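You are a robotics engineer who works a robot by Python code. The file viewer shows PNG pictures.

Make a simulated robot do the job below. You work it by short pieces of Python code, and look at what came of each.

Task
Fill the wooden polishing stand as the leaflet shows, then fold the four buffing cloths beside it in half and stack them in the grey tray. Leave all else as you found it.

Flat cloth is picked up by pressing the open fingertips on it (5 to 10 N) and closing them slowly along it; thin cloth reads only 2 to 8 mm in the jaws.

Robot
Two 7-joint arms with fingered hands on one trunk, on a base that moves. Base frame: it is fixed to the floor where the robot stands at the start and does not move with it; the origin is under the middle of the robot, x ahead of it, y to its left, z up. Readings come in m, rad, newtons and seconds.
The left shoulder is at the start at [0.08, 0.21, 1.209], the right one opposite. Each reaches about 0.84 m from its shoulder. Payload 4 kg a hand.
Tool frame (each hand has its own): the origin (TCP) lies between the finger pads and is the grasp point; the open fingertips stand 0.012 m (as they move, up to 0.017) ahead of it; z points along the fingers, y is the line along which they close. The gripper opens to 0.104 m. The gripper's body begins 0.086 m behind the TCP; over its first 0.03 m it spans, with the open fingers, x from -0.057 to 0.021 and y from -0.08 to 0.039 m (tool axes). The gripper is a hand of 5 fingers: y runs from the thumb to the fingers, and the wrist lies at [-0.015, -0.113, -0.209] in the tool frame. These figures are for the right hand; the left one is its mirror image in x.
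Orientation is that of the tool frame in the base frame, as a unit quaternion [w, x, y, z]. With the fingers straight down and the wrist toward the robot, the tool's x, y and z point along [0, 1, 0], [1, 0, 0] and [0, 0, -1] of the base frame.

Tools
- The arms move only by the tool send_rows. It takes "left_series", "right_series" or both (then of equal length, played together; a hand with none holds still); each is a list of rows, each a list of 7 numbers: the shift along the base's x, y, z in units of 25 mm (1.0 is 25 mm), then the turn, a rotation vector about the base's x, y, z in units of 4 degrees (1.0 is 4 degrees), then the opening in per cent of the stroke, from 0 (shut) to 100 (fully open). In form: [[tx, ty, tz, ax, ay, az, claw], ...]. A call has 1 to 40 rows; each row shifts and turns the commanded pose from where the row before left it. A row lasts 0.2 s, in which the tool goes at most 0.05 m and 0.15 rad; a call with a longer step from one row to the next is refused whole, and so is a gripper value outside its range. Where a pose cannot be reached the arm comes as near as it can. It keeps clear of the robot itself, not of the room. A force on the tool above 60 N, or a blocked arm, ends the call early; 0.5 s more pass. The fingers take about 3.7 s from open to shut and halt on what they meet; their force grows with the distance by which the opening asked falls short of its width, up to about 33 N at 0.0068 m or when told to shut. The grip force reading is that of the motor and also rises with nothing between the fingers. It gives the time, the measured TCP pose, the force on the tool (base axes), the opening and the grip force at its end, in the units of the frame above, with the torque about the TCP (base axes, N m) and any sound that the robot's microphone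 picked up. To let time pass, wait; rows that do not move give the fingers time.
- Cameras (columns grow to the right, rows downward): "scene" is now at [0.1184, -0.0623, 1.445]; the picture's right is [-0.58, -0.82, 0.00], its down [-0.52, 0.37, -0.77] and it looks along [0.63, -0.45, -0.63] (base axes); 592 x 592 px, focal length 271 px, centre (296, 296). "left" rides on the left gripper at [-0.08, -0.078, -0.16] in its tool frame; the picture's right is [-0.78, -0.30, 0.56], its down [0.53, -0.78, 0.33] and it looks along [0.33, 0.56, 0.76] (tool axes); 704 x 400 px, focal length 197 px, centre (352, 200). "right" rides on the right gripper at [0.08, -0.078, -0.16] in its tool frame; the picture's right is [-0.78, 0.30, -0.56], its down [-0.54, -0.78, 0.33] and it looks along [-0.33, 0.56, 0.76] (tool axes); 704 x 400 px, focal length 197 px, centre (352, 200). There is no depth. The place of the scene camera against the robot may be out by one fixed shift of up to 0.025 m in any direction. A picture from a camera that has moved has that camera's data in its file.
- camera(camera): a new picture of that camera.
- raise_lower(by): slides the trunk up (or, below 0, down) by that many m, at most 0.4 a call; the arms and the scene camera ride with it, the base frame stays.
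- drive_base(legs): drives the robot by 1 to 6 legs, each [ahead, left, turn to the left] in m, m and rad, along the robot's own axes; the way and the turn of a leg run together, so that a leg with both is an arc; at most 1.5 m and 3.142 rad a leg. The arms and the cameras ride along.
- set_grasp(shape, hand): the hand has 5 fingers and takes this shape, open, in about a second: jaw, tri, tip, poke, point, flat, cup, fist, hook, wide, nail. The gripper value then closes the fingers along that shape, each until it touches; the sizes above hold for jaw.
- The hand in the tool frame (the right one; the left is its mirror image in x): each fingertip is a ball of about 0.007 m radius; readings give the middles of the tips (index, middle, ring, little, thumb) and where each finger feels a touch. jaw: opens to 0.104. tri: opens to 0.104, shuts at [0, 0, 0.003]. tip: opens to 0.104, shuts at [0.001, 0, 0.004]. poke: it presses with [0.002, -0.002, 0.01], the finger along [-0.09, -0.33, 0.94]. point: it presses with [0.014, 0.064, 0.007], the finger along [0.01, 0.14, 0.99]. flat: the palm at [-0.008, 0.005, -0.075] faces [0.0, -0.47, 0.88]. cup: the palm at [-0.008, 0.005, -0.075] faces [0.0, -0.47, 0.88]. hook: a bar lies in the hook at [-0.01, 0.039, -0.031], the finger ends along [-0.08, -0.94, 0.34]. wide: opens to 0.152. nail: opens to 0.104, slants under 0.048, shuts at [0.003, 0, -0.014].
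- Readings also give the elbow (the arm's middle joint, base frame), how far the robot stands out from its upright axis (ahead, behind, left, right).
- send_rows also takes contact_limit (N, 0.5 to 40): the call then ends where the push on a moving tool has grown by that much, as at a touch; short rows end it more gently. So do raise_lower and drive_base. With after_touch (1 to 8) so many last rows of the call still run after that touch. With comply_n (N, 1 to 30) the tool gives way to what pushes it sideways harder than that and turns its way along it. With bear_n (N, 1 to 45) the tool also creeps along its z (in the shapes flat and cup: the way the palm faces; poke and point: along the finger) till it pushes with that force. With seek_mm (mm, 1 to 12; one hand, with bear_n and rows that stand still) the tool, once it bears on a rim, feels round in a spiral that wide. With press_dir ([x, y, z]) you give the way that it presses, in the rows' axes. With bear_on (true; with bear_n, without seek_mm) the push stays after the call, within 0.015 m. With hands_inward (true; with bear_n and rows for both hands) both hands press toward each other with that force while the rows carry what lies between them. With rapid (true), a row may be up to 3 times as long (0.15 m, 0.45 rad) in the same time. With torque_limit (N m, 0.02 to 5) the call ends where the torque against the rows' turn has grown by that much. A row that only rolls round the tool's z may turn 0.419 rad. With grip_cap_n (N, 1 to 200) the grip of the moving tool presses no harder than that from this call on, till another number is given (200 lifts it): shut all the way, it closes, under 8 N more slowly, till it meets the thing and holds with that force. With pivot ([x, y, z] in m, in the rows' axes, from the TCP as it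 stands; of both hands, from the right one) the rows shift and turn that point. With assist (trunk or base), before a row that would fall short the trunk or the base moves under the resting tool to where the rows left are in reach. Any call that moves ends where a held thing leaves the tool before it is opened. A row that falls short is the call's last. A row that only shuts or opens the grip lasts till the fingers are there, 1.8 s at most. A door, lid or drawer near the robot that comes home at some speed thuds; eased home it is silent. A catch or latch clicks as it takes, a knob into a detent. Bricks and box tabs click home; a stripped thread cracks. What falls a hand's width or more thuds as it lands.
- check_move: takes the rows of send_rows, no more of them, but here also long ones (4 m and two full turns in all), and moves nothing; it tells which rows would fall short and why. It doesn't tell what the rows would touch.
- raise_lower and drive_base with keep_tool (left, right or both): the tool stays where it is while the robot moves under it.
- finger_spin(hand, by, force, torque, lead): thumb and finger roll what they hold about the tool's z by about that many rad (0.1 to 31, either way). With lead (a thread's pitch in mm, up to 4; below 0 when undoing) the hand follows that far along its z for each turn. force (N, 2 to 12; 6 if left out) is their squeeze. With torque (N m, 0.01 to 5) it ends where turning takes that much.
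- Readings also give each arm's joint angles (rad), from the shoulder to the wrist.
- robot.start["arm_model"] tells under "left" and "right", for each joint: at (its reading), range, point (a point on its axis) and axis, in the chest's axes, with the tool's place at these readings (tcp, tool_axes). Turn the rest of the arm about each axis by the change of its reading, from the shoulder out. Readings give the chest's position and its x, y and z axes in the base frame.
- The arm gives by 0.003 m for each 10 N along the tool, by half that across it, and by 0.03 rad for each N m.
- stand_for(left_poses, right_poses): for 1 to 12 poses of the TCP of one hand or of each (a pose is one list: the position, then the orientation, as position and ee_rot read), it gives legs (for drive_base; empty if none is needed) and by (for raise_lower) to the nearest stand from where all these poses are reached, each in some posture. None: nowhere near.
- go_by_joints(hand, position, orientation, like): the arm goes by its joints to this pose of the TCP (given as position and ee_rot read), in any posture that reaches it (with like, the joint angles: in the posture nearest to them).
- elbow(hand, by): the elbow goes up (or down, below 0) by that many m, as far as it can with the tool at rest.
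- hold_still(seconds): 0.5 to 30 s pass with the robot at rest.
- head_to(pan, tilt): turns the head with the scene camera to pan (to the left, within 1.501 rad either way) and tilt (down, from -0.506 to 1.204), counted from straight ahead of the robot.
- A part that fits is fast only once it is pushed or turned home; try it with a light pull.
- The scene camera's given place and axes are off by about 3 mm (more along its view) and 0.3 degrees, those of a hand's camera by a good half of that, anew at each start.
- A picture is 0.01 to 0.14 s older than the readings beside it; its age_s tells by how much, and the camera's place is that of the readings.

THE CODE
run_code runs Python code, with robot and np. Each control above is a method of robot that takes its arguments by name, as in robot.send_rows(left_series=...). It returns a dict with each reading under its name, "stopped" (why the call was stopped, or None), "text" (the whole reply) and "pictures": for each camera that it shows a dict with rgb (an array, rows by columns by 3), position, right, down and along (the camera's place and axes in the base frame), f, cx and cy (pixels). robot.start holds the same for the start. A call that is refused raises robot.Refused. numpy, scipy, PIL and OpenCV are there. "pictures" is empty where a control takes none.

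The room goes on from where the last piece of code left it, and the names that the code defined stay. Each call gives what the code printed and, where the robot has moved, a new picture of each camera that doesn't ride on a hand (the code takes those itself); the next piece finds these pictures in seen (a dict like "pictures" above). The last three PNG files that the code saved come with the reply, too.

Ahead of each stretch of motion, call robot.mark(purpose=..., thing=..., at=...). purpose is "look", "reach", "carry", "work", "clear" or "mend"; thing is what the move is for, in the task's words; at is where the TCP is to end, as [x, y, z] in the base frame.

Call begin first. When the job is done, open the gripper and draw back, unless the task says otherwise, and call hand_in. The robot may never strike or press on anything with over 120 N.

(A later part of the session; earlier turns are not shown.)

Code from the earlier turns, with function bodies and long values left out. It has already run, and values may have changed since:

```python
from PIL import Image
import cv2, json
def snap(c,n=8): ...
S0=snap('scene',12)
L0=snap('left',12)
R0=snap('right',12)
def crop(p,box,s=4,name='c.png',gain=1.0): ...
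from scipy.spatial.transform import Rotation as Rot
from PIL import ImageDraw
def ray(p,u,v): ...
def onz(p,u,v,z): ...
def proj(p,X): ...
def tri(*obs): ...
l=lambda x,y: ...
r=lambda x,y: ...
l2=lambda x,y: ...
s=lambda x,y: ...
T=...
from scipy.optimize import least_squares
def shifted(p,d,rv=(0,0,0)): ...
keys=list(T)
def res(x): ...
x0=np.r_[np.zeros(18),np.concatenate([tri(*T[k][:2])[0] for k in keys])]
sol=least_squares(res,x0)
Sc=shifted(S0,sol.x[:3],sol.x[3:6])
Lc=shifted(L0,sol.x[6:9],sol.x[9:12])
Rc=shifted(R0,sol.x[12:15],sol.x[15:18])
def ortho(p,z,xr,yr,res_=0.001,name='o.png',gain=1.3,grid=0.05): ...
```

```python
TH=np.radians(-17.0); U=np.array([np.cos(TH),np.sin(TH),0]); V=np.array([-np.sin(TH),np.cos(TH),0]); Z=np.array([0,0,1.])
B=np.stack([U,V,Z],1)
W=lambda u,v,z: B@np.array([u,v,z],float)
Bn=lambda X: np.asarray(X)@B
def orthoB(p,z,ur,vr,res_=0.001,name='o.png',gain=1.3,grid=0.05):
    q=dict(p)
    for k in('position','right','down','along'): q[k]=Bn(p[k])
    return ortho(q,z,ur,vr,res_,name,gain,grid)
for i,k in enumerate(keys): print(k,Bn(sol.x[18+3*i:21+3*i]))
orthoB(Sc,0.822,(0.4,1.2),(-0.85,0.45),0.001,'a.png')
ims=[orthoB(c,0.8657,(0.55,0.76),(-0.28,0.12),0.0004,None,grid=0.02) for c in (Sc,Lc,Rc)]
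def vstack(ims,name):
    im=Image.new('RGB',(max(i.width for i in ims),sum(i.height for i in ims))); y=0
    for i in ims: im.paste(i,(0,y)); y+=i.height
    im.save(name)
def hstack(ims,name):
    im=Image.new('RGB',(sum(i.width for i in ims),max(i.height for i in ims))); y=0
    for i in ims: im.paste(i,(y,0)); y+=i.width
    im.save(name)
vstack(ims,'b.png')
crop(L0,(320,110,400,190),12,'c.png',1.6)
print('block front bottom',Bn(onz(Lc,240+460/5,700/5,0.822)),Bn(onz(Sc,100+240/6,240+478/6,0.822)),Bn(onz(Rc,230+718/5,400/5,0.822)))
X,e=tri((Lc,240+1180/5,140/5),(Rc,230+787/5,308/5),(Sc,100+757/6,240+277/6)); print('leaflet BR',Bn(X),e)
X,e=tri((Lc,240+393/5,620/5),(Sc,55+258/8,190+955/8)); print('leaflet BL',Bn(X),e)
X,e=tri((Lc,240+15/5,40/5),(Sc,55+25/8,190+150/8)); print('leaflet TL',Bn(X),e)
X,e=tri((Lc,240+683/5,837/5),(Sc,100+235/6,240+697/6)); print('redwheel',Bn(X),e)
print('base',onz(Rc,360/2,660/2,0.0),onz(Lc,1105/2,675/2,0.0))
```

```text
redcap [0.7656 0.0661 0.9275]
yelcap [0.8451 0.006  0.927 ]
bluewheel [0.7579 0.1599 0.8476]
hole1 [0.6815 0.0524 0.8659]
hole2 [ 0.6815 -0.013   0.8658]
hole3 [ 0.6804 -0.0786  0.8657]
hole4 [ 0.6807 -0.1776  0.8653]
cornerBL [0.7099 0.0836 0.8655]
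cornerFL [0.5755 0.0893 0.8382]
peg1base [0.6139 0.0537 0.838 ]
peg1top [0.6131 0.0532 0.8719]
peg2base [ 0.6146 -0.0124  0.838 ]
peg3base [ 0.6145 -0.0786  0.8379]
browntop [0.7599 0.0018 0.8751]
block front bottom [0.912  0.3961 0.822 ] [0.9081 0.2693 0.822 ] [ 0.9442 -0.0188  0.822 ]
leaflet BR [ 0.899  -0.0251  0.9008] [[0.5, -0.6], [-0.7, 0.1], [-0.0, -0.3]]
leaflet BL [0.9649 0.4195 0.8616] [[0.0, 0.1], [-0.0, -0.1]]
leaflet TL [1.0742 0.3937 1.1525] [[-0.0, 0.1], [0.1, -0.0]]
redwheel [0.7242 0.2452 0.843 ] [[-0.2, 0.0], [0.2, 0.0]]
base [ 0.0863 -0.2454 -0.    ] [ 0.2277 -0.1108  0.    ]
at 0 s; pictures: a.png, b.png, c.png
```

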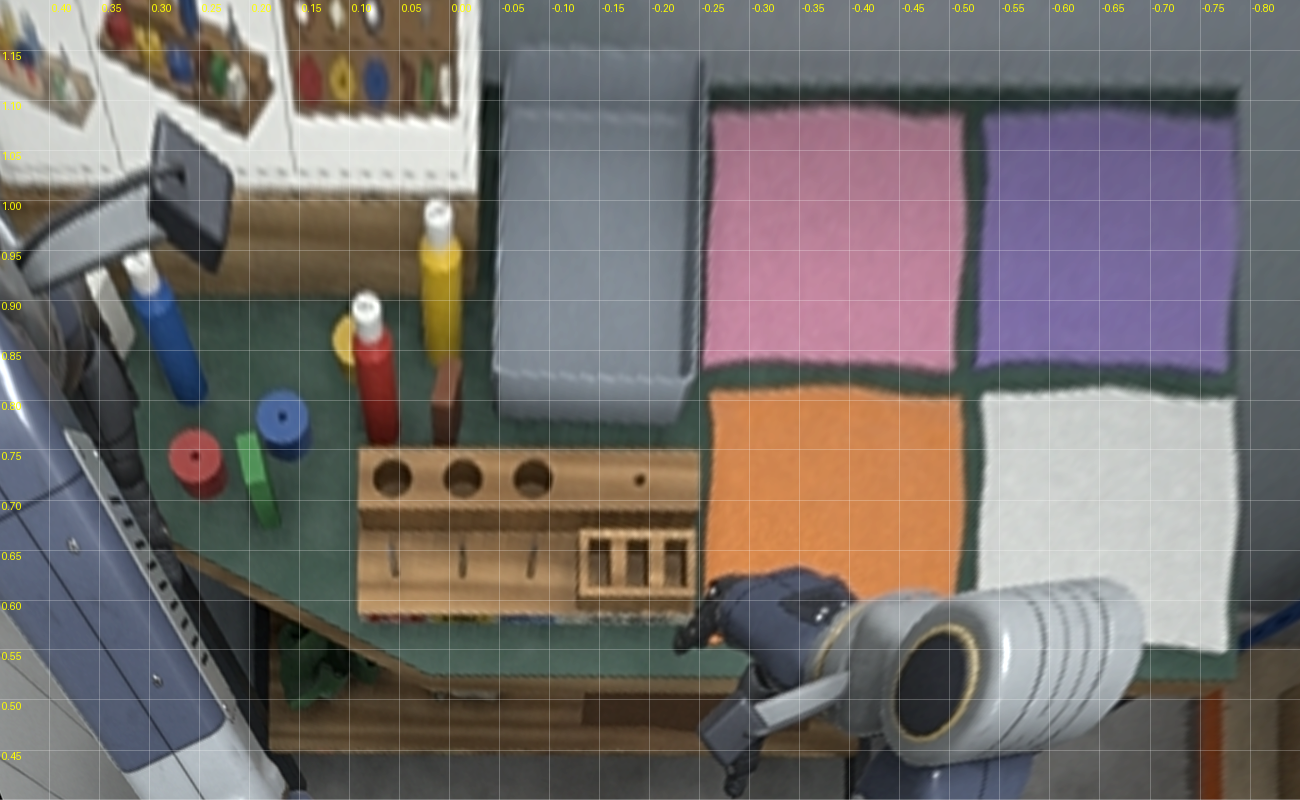

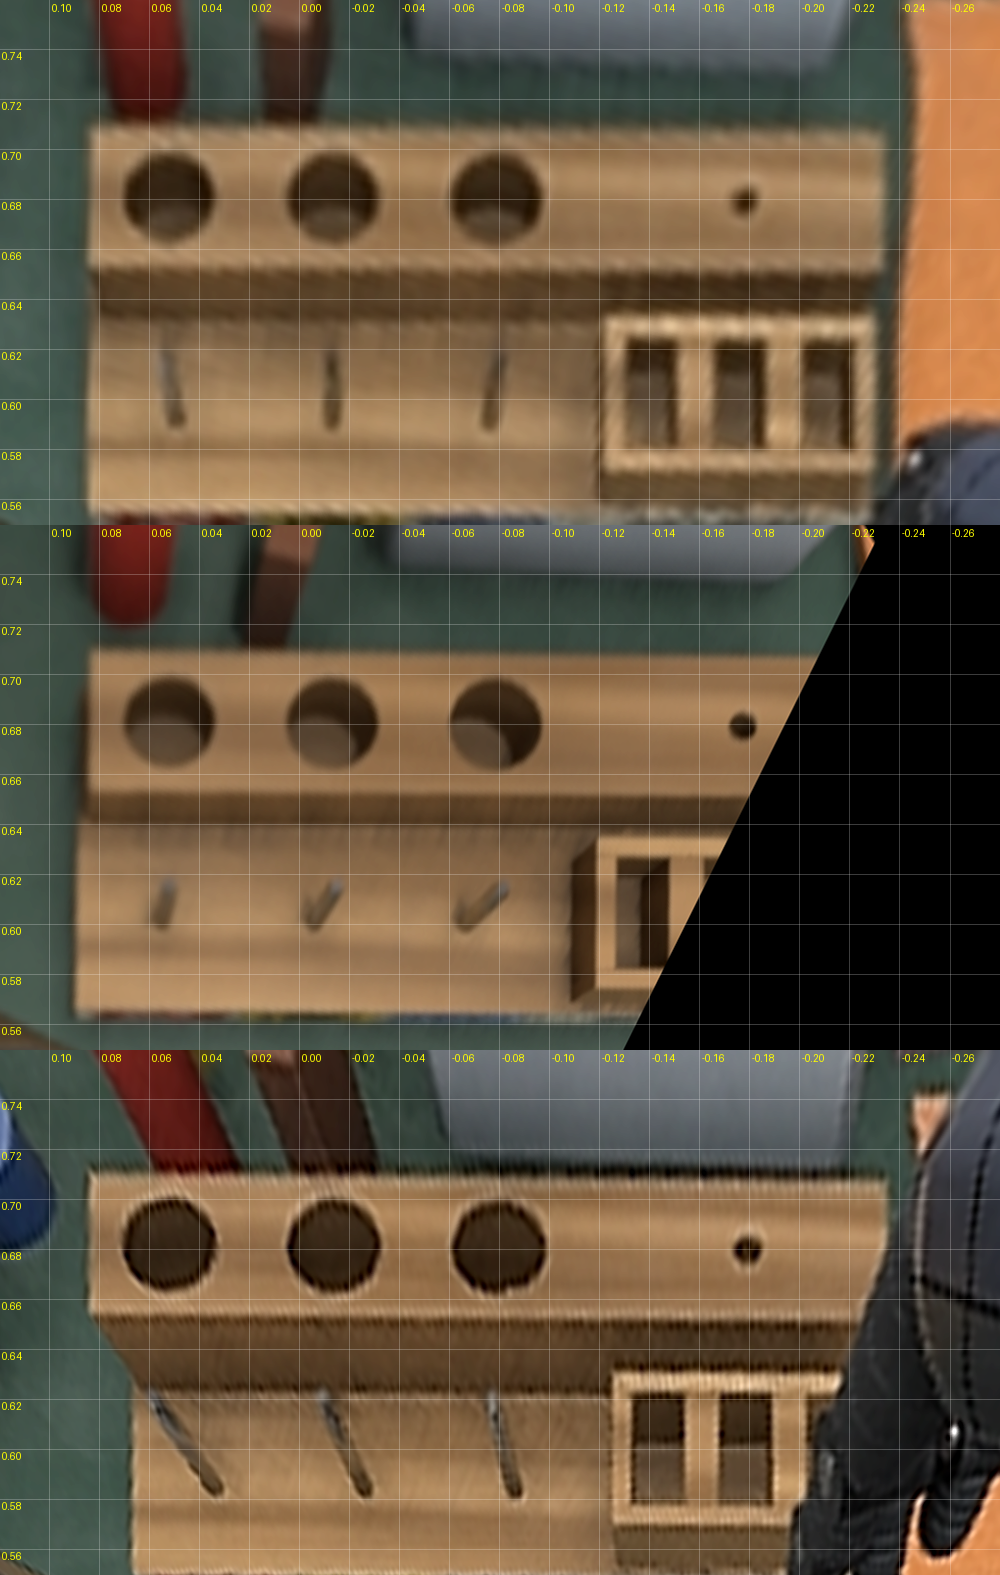

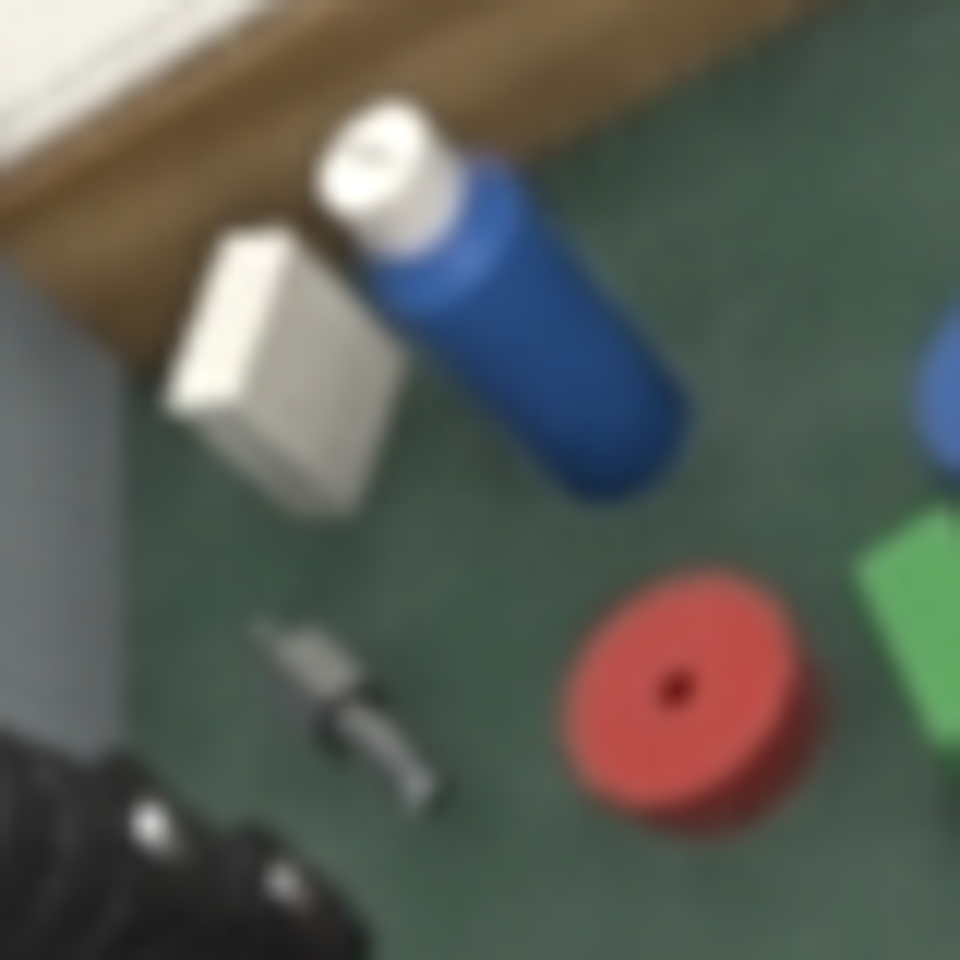

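```python
X,e=tri((Lc,820/2,455/2),(Rc,423/2,237/2),(Sc,162,448)); print('lower shelf corner',Bn(X),e)
print('leg foot',Bn(onz(Rc,433/2,296/2,0)),Bn(onz(Lc,840/2,465/2,0)))
print('foot2',Bn(onz(Rc,670/2,637/2,0)),Bn(onz(Sc,404,436,0)))
def onu(p,x,y,u):
    o,d=ray(p,x,y); t=(u-o@U)/(d@U); return o+t*d
print('leaflet BL',Bn(onu(Sc,55+258/8,190+955/8,0.902)))
for u in (0.98,1.02,1.06,1.1): print('TL,TR',Bn(onu(Sc,55+25/8,190+150/8,u)),Bn(onu(Sc,55+1225/8,190+35/8,u)))
print('shelf wall end',Bn(onu(Sc,442,83,1.115)), 'front', Bn(onu(Sc,495,80,0.9)),Bn(onu(Sc,5,83,0.9)))
AM=robot.start['arm_model']
def fk(h,q):
    m=AM[h]; Rm=np.eye(3); t=np.zeros(3); pts=[];axs=[]
    for i in range(7):
        a=np.array(m['axis'][i]); a=a/np.linalg.norm(a); p=np.array(m['point'][i])
        pts.append(Rm@p+t); axs.append(Rm@a)
        Ri=Rot.from_rotvec(a*(q[i]-m['at'][i])).as_matrix()
        t=t+Rm@(p-Ri@p); Rm=Rm@Ri
    A=Rot.from_matrix(np.array(m['tool_axes']).T).as_matrix()
    return Rm@np.array(m['tcp'])+t, Rm@A, np.array(pts), np.array(axs)
def ik(h,P,Rt,q0,w=0.02):
    m=AM[h]; lo,hi=np.array(m['range']).T; q0=np.clip(q0,lo+.021,hi-.021)
    def f(q):
        p,A,_,_=fk(h,q); return np.r_[(p-P)*10,Rot.from_matrix(A@Rt.T).as_rotvec()*2,w*(q-q0)]
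    s_=least_squares(f,q0,bounds=(lo+.02,hi-.02)); r_=s_.fun
    return s_.x,np.linalg.norm(r_[:3])/10,np.linalg.norm(r_[3:6])/2
DOWN=np.array([[0,1,0],[1,0,0],[0,0,-1.]]).T
Rz=lambda a: Rot.from_rotvec([0,0,np.radians(a)]).as_matrix()
for h,tg in (('left',[(0.865,0.345,0.86,0),(0.865,0.345,0.86,-45),(0.606,-0.212,0.89,0),(0.606,-0.212,0.89,-90),(0.68,-0.178,0.92,-30),(0.614,0.053,0.86,0)]),('right',[(0.845,0.006,0.89,0),(0.83,0.09,0.835,0),(0.758,0.16,0.835,20),(0.606,-0.14,0.88,0),(0.614,-0.078,0.86,0),(0.81,0.26,0.89,30)])):
    for u,v,z,a in tg:
        q,ep,er=ik(h,np.array([u-0.19,v-0.04,z-1.2085]),Rz(a)@DOWN,np.array(AM[h]['at']))
        print(h,(u,v,z,a),q.round(2),round(ep,4),round(er,3))
```

```text
lower shelf corner [0.7223 0.3443 0.3021] [[0.4, -0.2], [0.5, -0.5], [-0.3, 1.1]]
leg foot [0.7709 0.3668 0.    ] [0.7676 0.3776 0.    ]
foot2 [ 0.5693 -0.7613  0.    ] [ 0.5539 -0.7533  0.    ]
leaflet BL [0.902  0.3865 0.9061]
TL,TR [0.98   0.3526 1.1826] [ 0.98   -0.0269  1.1802]
TL,TR [1.02   0.3702 1.1698] [ 1.02   -0.0272  1.1673]
TL,TR [1.06   0.3877 1.157 ] [ 1.06   -0.0275  1.1543]
TL,TR [1.1    0.4053 1.1441] [ 1.1    -0.0278  1.1414]
shelf wall end [ 1.115  -0.8798  1.4324] front [ 0.9    -0.8758  1.4434] [0.9    0.2905 1.4417]
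left (0.865, 0.345, 0.86, 0) [-0.17  0.97  0.92  0.95 -0.37 -1.1  -0.61] 0.0 0.0
left (0.865, 0.345, 0.86, -45) [ 0.14  1.2   0.99  0.45 -0.26 -1.32 -1.42] 0.0001 0.0
left (0.606, -0.212, 0.89, 0) [-1.36  0.93  0.56  0.96 -0.95 -1.38  0.89] 0.0 0.0
left (0.606, -0.212, 0.89, -90) [-1.13  0.97  0.78  0.99 -0.06 -1.44 -1.06] 0.0 0.0
left (0.68, -0.178, 0.92, -30) [-1.19  0.95  0.69  1.11 -0.59 -1.24  0.03] 0.0 0.0
left (0.614, 0.053, 0.86, 0) [-1.29  0.26  0.72  1.86 -0.48 -1.47  0.44] 0.0 0.0
right (0.845, 0.006, 0.89, 0) [ 0.1   1.02 -0.98  1.03  0.37 -1.22  0.75] 0.0001 0.0
right (0.83, 0.09, 0.835, 0) [-0.14  1.02 -1.02  0.8   0.31 -1.1   0.93] 0.0001 0.0
right (0.758, 0.16, 0.835, 20) [-0.16  0.92 -1.04  1.02  0.35 -1.09  0.73] 0.0001 0.0
right (0.606, -0.14, 0.88, 0) [ 1.35  0.11 -1.47  2.13  0.02 -1.5   0.16] 0.0 0.0
right (0.614, -0.078, 0.86, 0) [ 1.02  0.19 -1.44  2.03 -0.09 -1.47  0.46] 0.0 0.0
right (0.81, 0.26, 0.89, 30) [-0.54  1.29 -0.96  0.31  0.7  -0.86  0.36] 0.0002 0.001
at 0 s; pictures: none, as the robot has not moved
```

```python
TH=np.radians(-17.3); U=np.array([np.cos(TH),np.sin(TH),0]); V=np.array([-np.sin(TH),np.cos(TH),0]); B=np.stack([U,V,Z],1)
ST=dict(robot.start)
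def upd(r_):
    for k,v in r_.items():
        if k not in('pictures',): ST[k]=v
    return r_
def leg_to(u,v,head):
    x,y,h=ST['robot x, y, heading']; d=W(u,v,0)[:2]-[x,y]; c,s_=np.cos(h),np.sin(h)
    d=np.array([c*d[0]+s_*d[1],-s_*d[0]+c*d[1]]); ph=head-h
    M=np.eye(2) if abs(ph)<1e-4 else np.array([[np.sin(ph),-(1-np.cos(ph))],[1-np.cos(ph),np.sin(ph)]])/ph
    a=np.linalg.solve(M,d); return [float(a[0]),float(a[1]),float(ph)]
lg=leg_to(0.20,0.04,TH); print(lg)
robot.mark(purpose='reach',thing='polishing stand',at=W(0.53,-0.27,0.965).tolist())
r_=upd(robot.drive_base(legs=[lg]))
r_=upd(robot.head_to(pan=0.0,tilt=0.85)); print(r_['text'])
S1=snap('scene'); L1=snap('left'); R1=snap('right')
crop(L1,(0,0,704,400),2,'l.png',1.3); crop(R1,(0,0,704,400),2,'r.png',1.3)
```

```text
[0.20229632995921715, 0.01200361321296447, -0.30494196059501905]
t: 3.7
left_position: [0.719, -0.145, 1.0542]
left_ee_rot: [-0.002, 0.805, 0.593, 0.0]
left_wrist_force: [0.1, -0.6, 0.0]
left_moment: [0.06, 0.08, 0.14]
left_gripper_width: 0.1037
left_gripper_force: 0.0
left_shape: jaw
left_fingertips: [[-0.0061, 0.0587, 0.0028], [0.0109, 0.0589, 0.004], [0.0283, 0.0592, -0.0003], [0.0431, 0.0576, -0.019], [0.0, -0.0585, 0.0016]]
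left_joint angles: [-0.939, 1.049, 0.698, 1.644, -0.791, -1.709, -0.126]
left_elbow: [0.408, -0.085, 1.046]
right_position: [0.4191, -0.4181, 0.9649]
right_ee_rot: [-0.002, 0.805, 0.593, 0.001]
right_wrist_force: [-1.0, -0.1, -1.4]
right_moment: [0.09, -0.25, 0.03]
right_gripper_width: 0.1037
right_gripper_force: 0.1
right_shape: jaw
right_fingertips: [[0.0069, 0.0585, 0.0031], [-0.0118, 0.059, 0.0043], [-0.0278, 0.0591, -0.0006], [-0.0425, 0.0577, -0.0189], [0.0006, -0.0586, 0.0022]]
right_joint angles: [1.712, 0.36, -1.061, 2.391, 0.686, -1.866, -0.141]
right_elbow: [0.157, -0.323, 0.924]
trunk travel left (down, up): [-0.584, 0.256]
robot x, y, heading: [0.2007, -0.0182, -0.298]
stands out: [0.61, 0.27, 0.3, 0.38]
chest position: [0.2013, -0.0207, 1.2085]
chest axes: [[0.9552, -0.2959, -0.0019], [0.2959, 0.9552, 0.0012], [0.0014, -0.0017, 1.0]]
head pan, tilt: [-0.002, 0.848]
at 4 s; pictures: scene, l.png, r.png
```

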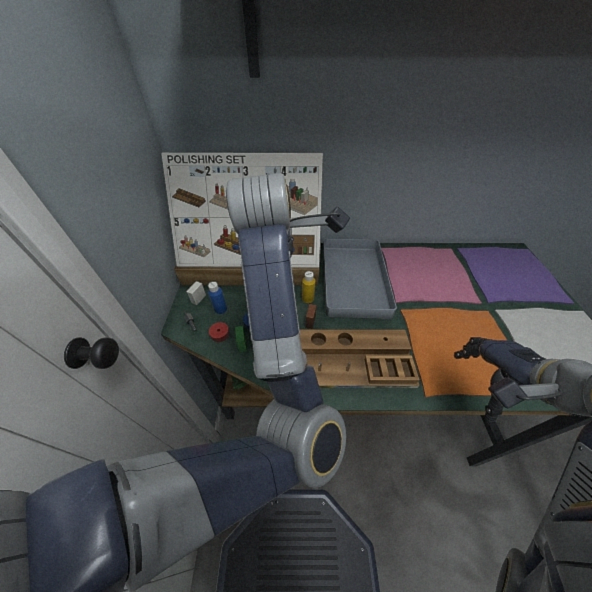

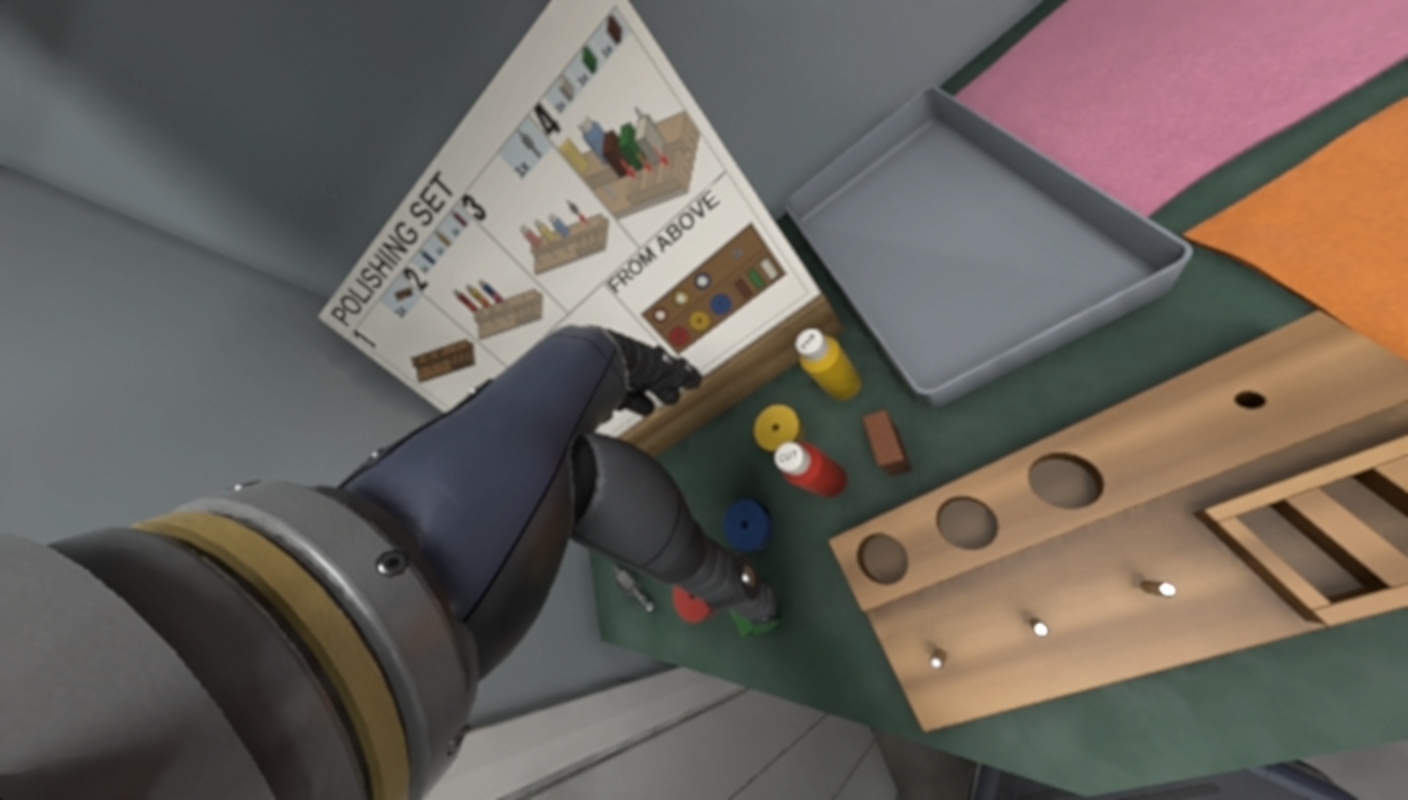

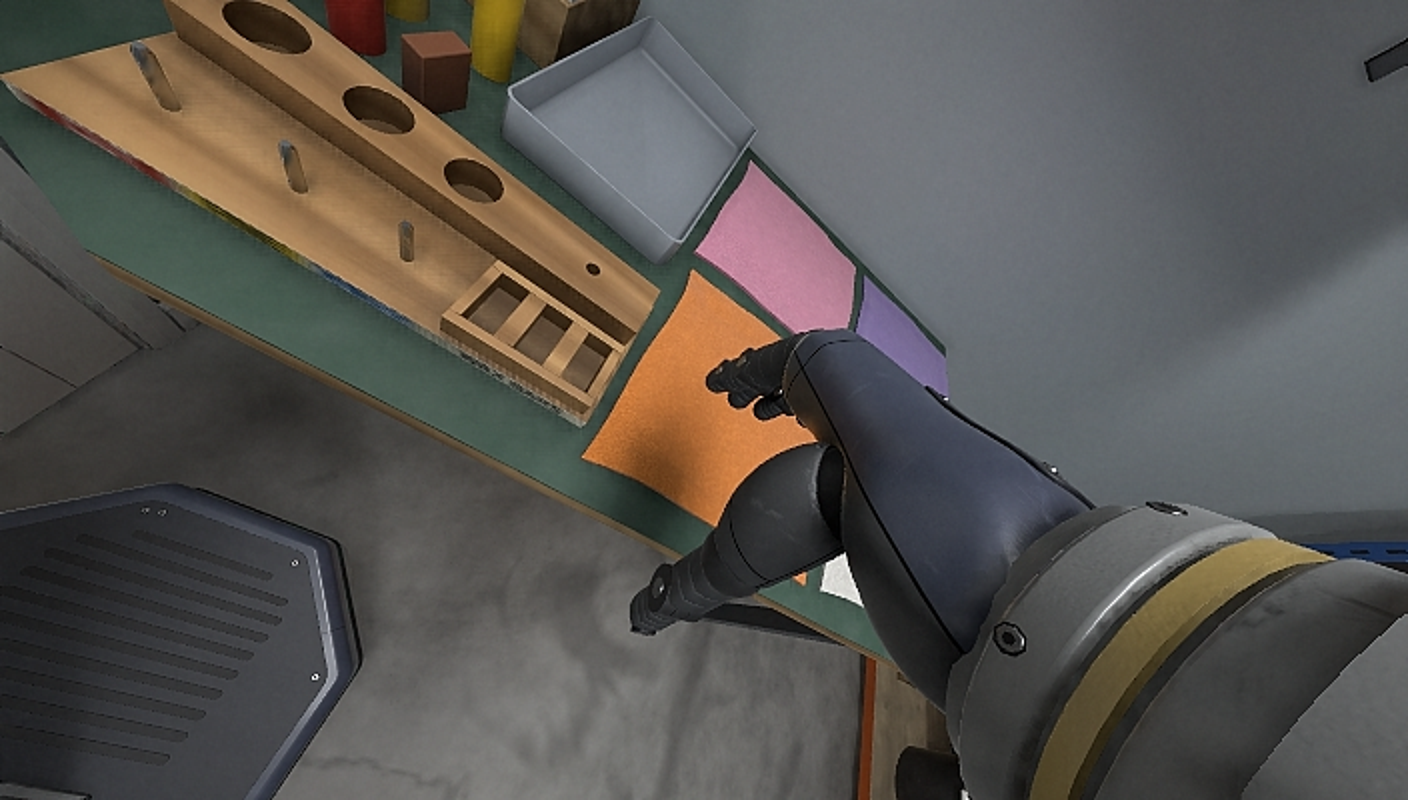

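```python
S1c=shifted(S1,sol.x[:3])
print('wall floor',Bn(onz(S1c,224,447,0)),Bn(onz(S1c,190,592,0)),Bn(onz(Lc,835/2,515/2,0)),Bn(onz(Lc,890/2,800/2,0)))
for v in (0.42,0.45,0.5,0.55):
    o,d=ray(S1c,103,352); t=(v-o@V)/(d@V); o2,d2=ray(S1c,76,352); t2=(v-o2@V)/(d2@V); print('knob',Bn(o+t*d),Bn(o2+t2*d2))
print('table left',Bn(onz(S1c,163,334,0.822)),Bn(onz(S1c,180,285,0.822)))
crop(S1,(155,260,275,370),10,'a.png',1.5)
def leaflet(p,name,src):
    Hm=cv2.getPerspectiveTransform(np.float32(src),np.float32([[0,0],[1400,0],[1400,980],[0,980]]))
    Image.fromarray(np.clip(cv2.warpPerspective(p['rgb'],Hm,(1400,980),flags=cv2.INTER_CUBIC)*1.4,0,255).astype(np.uint8)).save(name)
crop(L1,(220,0,420,190),7,'b.png',1.5)
crop(L1,(290,200,470,330),8,'c.png',1.5)
```

```text
wall floor [0.6331 0.3871 0.    ] [0.1657 0.4284 0.    ] [0.6229 0.4259 0.    ] [-0.006   0.4273  0.    ]
knob [0.5888 0.42   0.9708] [0.5562 0.42   1.0283]
knob [0.6101 0.45   0.9335] [0.5748 0.45   0.9955]
knob [0.6456 0.5    0.8712] [0.606  0.5    0.9409]
knob [0.681  0.55   0.8089] [0.6371 0.55   0.8862]
table left [0.728  0.4032 0.822 ] [0.9103 0.4086 0.822 ]
at 4 s; pictures: a.png, b.png, c.png
```

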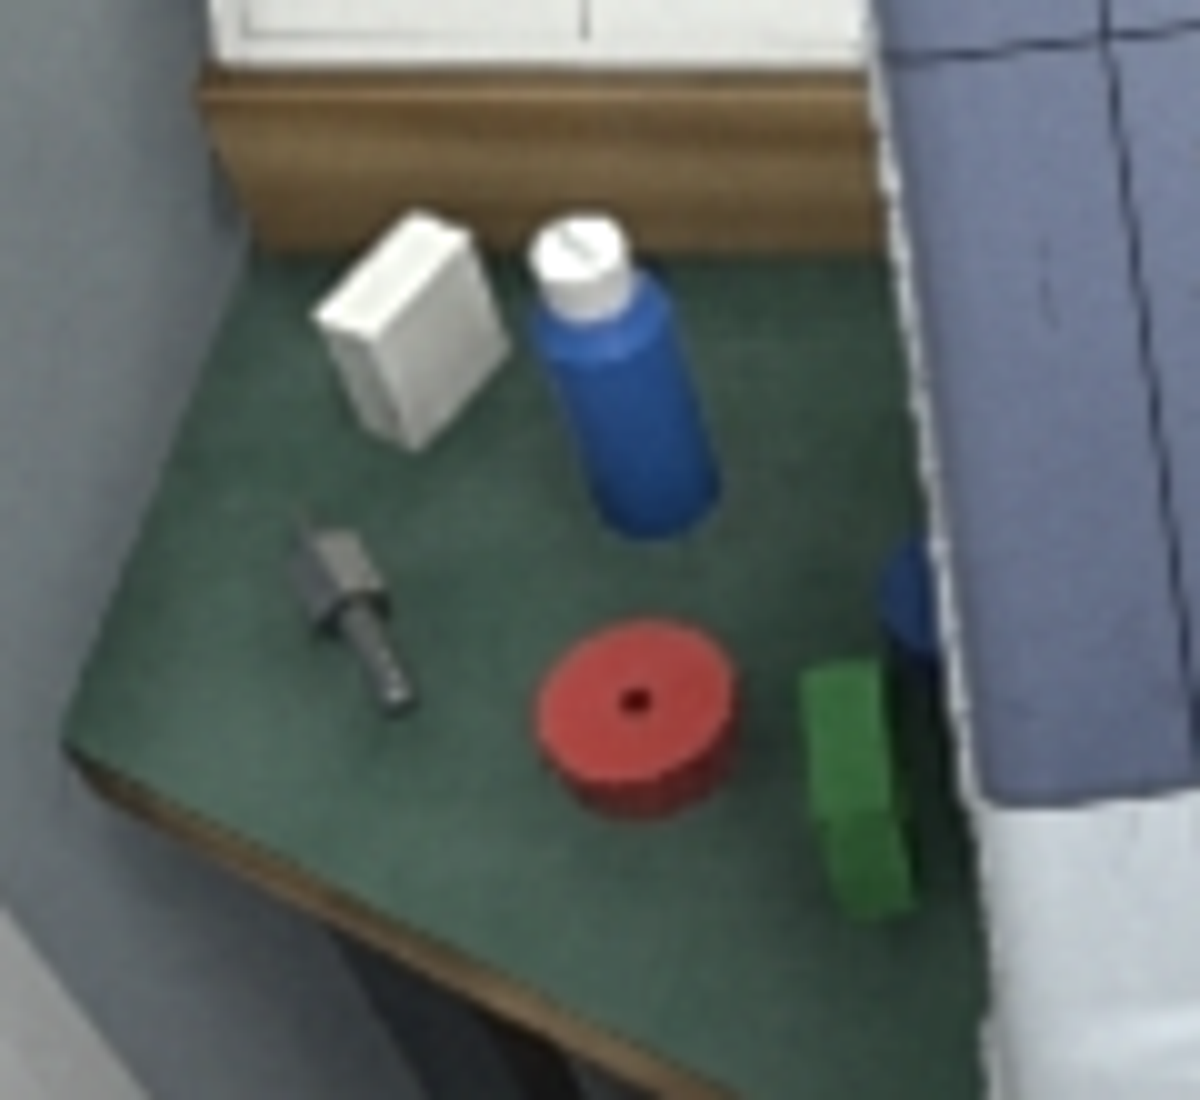

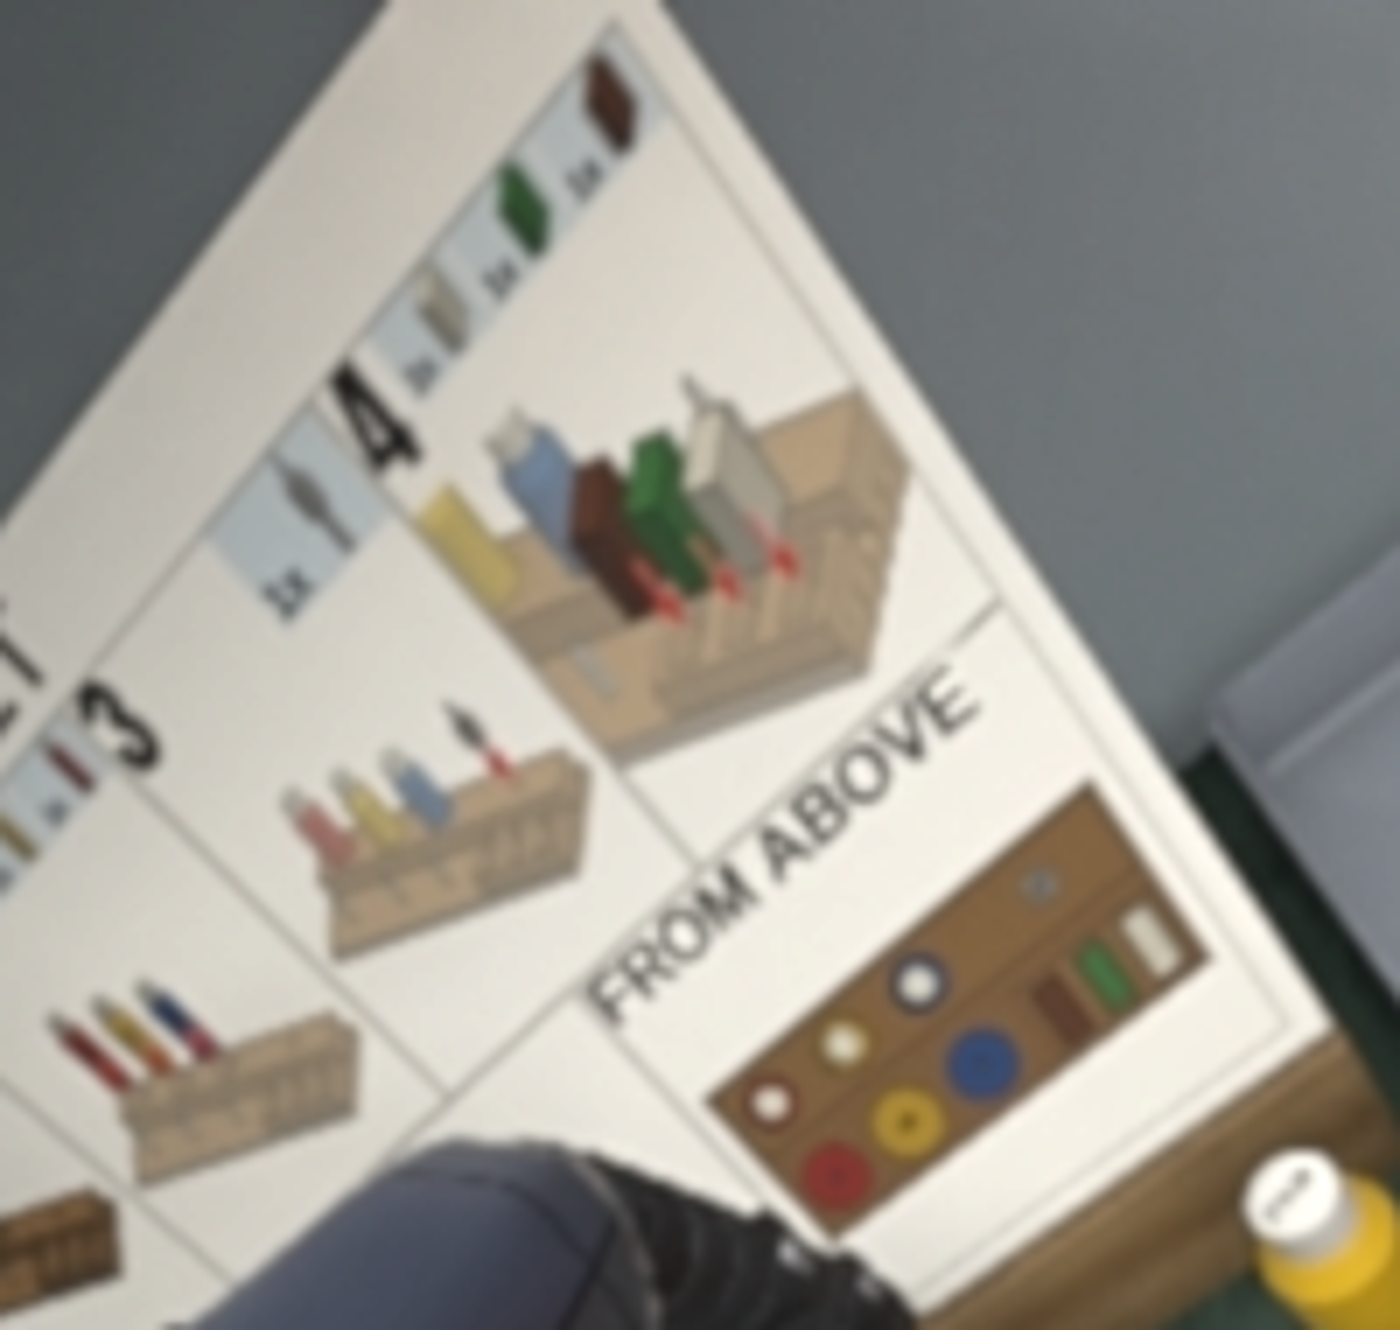

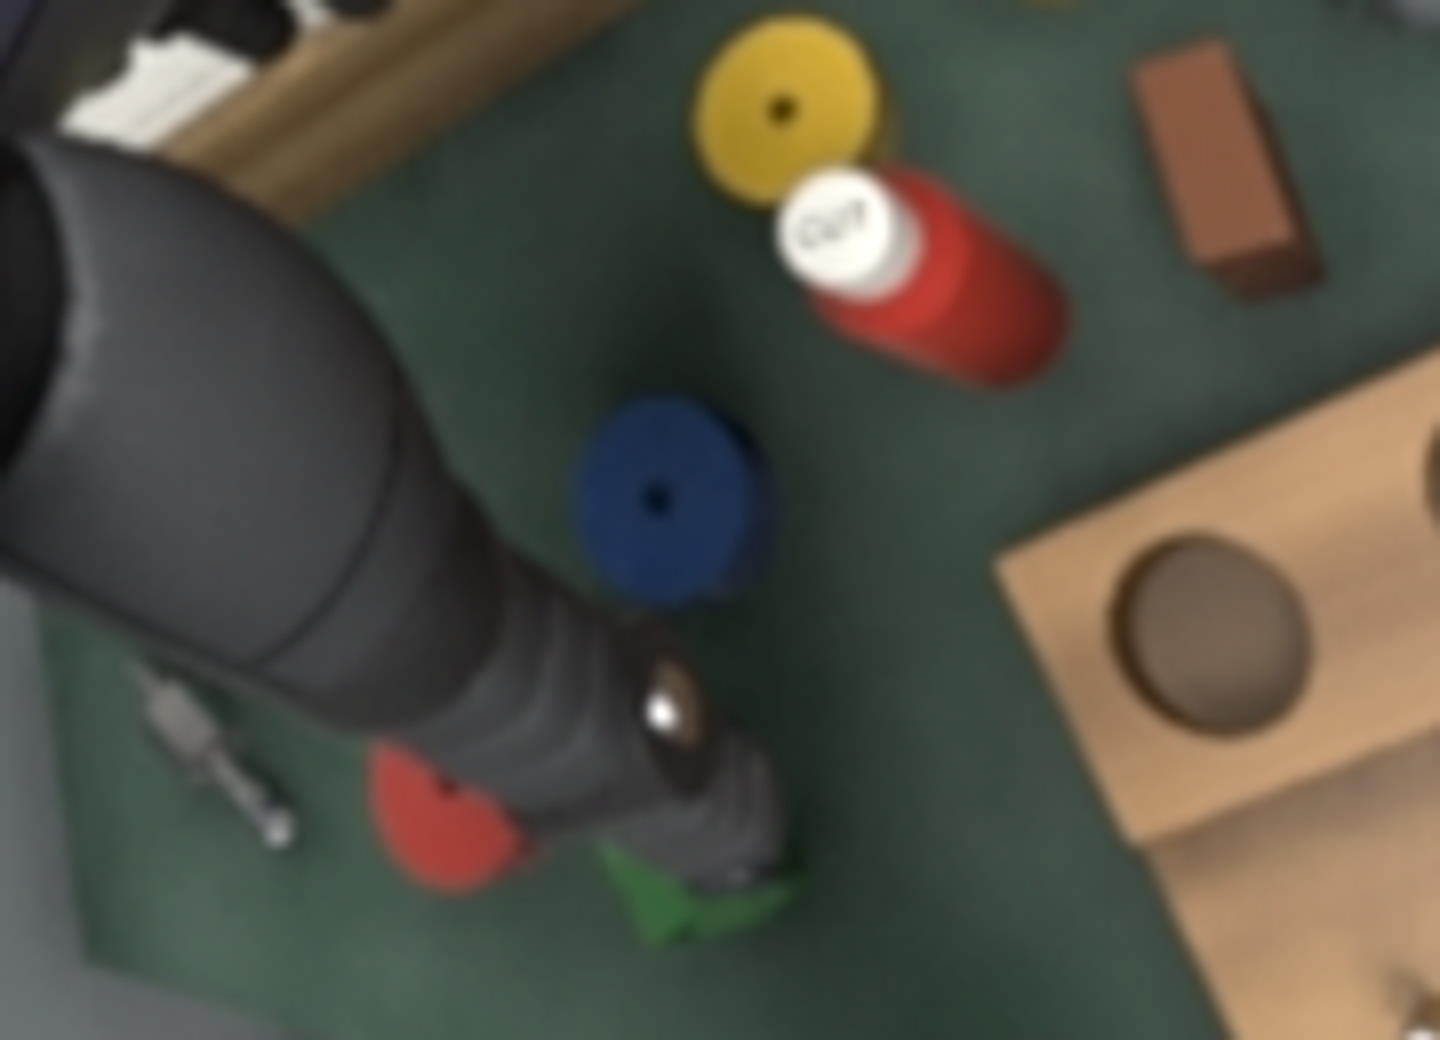

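```python
from scipy.ndimage import map_coordinates
CAL={c:np.zeros(6) for c in ('scene','left','right')}
def tag(p,c):
    p['cam']=c; p['head']=ST['robot x, y, heading'][2]; return p
for p,c,h in ((S0,'scene',0.003),(L0,'left',0.003),(R0,'right',0.003),(S1,'scene',-0.298),(L1,'left',-0.298),(R1,'right',-0.298)): p['cam']=c; p['head']=h
_snap=snap
def snap(c,n=6):
    return tag(_snap(c,n),c)
def cal(p,x=None):
    x=CAL[p['cam']] if x is None else x
    A=np.stack([p['right'],p['down'],p['along']],1); A=Rot.from_matrix(A).as_matrix()
    q=dict(p)
    q['position']=p['position']+(Rot.from_rotvec([0,0,p['head']]).as_matrix() if p['cam']=='scene' else A)@x[:3]
    A=A@Rot.from_rotvec(x[3:6]).as_matrix(); q['right'],q['down'],q['along']=A.T
    return q
CAL['scene'][:3]=sol.x[:3]
def edges(p,P,Tn,rad=2.5,minstr=6):
    uv=proj(p,P); t=proj(p,P+Tn*1e-4)-uv; t/=np.linalg.norm(t,axis=1)[:,None]+1e-12; n=np.stack([-t[:,1],t[:,0]],1)
    ss=np.arange(-rad-1,rad+1.01,0.25); img=p['rgb'].astype(np.float32); prof=0
    for o in (-0.7,0,0.7):
        xy=uv[:,None]+n[:,None]*ss[None,:,None]+t[:,None]*o-0.5
        prof=prof+np.stack([map_coordinates(img[...,c],[xy[...,1],xy[...,0]],order=1,mode='nearest') for c in range(3)],-1)/3
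    g=np.linalg.norm(prof[:,8:]-prof[:,:-8],axis=-1)/2; sm=ss[4:-4]
    k=g.argmax(1); gm=g.max(1); w=np.clip(g-0.6*gm[:,None],0,None)*(np.abs(sm[None]-sm[k][:,None])<1.6)
    off=(w*sm).sum(1)/(w.sum(1)+1e-9)
    H_,W_=img.shape[:2]
    ok=(gm>minstr)&(k>0)&(k<len(sm)-1)&(uv[:,0]>4)&(uv[:,0]<W_-4)&(uv[:,1]>4)&(uv[:,1]<H_-4)&((P-p['position'])@p['along']>0.02)
    return uv+n*off[:,None],n,ok
def circ(c,r_,n=24,a0=0,a1=2*np.pi):
    a=np.linspace(a0,a1,n,endpoint=False)+(a1-a0)/n/2
    return np.asarray(c)+r_*np.stack([np.cos(a),np.sin(a),0*a],1), np.stack([-np.sin(a),np.cos(a),0*a],1)
def seg(a,b,n=8,m=0.1):
    a=np.asarray(a,float);b=np.asarray(b,float); t=np.linspace(m,1-m,n)[:,None]
    return a+(b-a)*t, np.tile((b-a)/np.linalg.norm(b-a),(n,1))
def cat(L_): return np.concatenate([x[0] for x in L_]),np.concatenate([x[1] for x in L_])
def show(p,P,s=6,pad=12,name=None,gain=1.4,found=None,box=None):
    uv=proj(p,P)
    if box is None:
        H_,W_=p['rgb'].shape[:2]
        box=(int(max(0,uv[:,0].min()-pad)),int(max(0,uv[:,1].min()-pad)),int(min(W_,uv[:,0].max()+pad)),int(min(H_,uv[:,1].max()+pad)))
    im=Image.fromarray(np.clip(p['rgb']*float(gain),0,255).astype(np.uint8)).crop(box); im=im.resize((int(im.width*s),int(im.height*s)),Image.BICUBIC); d=ImageDraw.Draw(im)
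    for x,y in (uv-box[:2])*s: d.ellipse([x-1.5,y-1.5,x+1.5,y+1.5],fill=(0,255,255))
    if found is not None:
        for x,y in (found-box[:2])*s: d.ellipse([x-1,y-1,x+1,y+1],fill=(255,0,255))
    if name: im.save(name)
    return im
SN=['u','v','yaw','zt','pitch','r','v4','r4','ub','uf','vl','vr','zs','su','sv','sp','sw','sl','zb','ufront']
sp0=np.array([0.6812,0.056,0,0.8657,0.066,0.018,-0.230,0.0055,0.028,-0.029,0.032,-0.286,0.860,-0.075,-0.194,0.035,0.0105,0.023,0.838,-0.106])
def standT(x): 
    Rm=B@Rot.from_rotvec([0,0,x[2]]).as_matrix(); o=W(x[0],x[1],0); return Rm,o
def stand(x):
    d=dict(zip(SN,x)); zt=d['zt']; L_=[circ([0,-i*d['pitch'],zt],d['r']) for i in range(3)]+[circ([0,d['v4'],zt],d['r4'],10)]
    L_+=[seg([d['uf'],d['vl'],zt],[d['uf'],d['vr'],zt],24,0.03),seg([d['ub'],-0.09,zt],[d['ub'],d['vr'],zt],12,0.03),seg([d['uf'],d['vl'],zt],[d['ub'],d['vl'],zt],6)]
    for i in range(3):
        cu,cv_=d['su'],d['sv']-i*d['sp']; C=[[cu+a*d['sl'],cv_+b*d['sw'],d['zs']] for a,b in((1,1),(1,-1),(-1,-1),(-1,1))]
        L_+=[seg(C[j],C[(j+1)%4],3 if j%2==0 else 6,0.25 if j%2==0 else 0.15) for j in range(4)]
    L_+=[seg([d['ufront'],d['vl'],d['zb']],[-0.05,d['vl'],d['zb']],8)]
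    P,Tn=cat(L_); Rm,o=standT(x); return P@Rm.T+o,Tn@Rm.T
P,Tn=stand(sp0)
vstack([show(cal(S1),P,6),show(cal(L1),P,3),show(cal(R1),P,3)],'a.png')
```

```text
at 4 s; pictures: a.png
```

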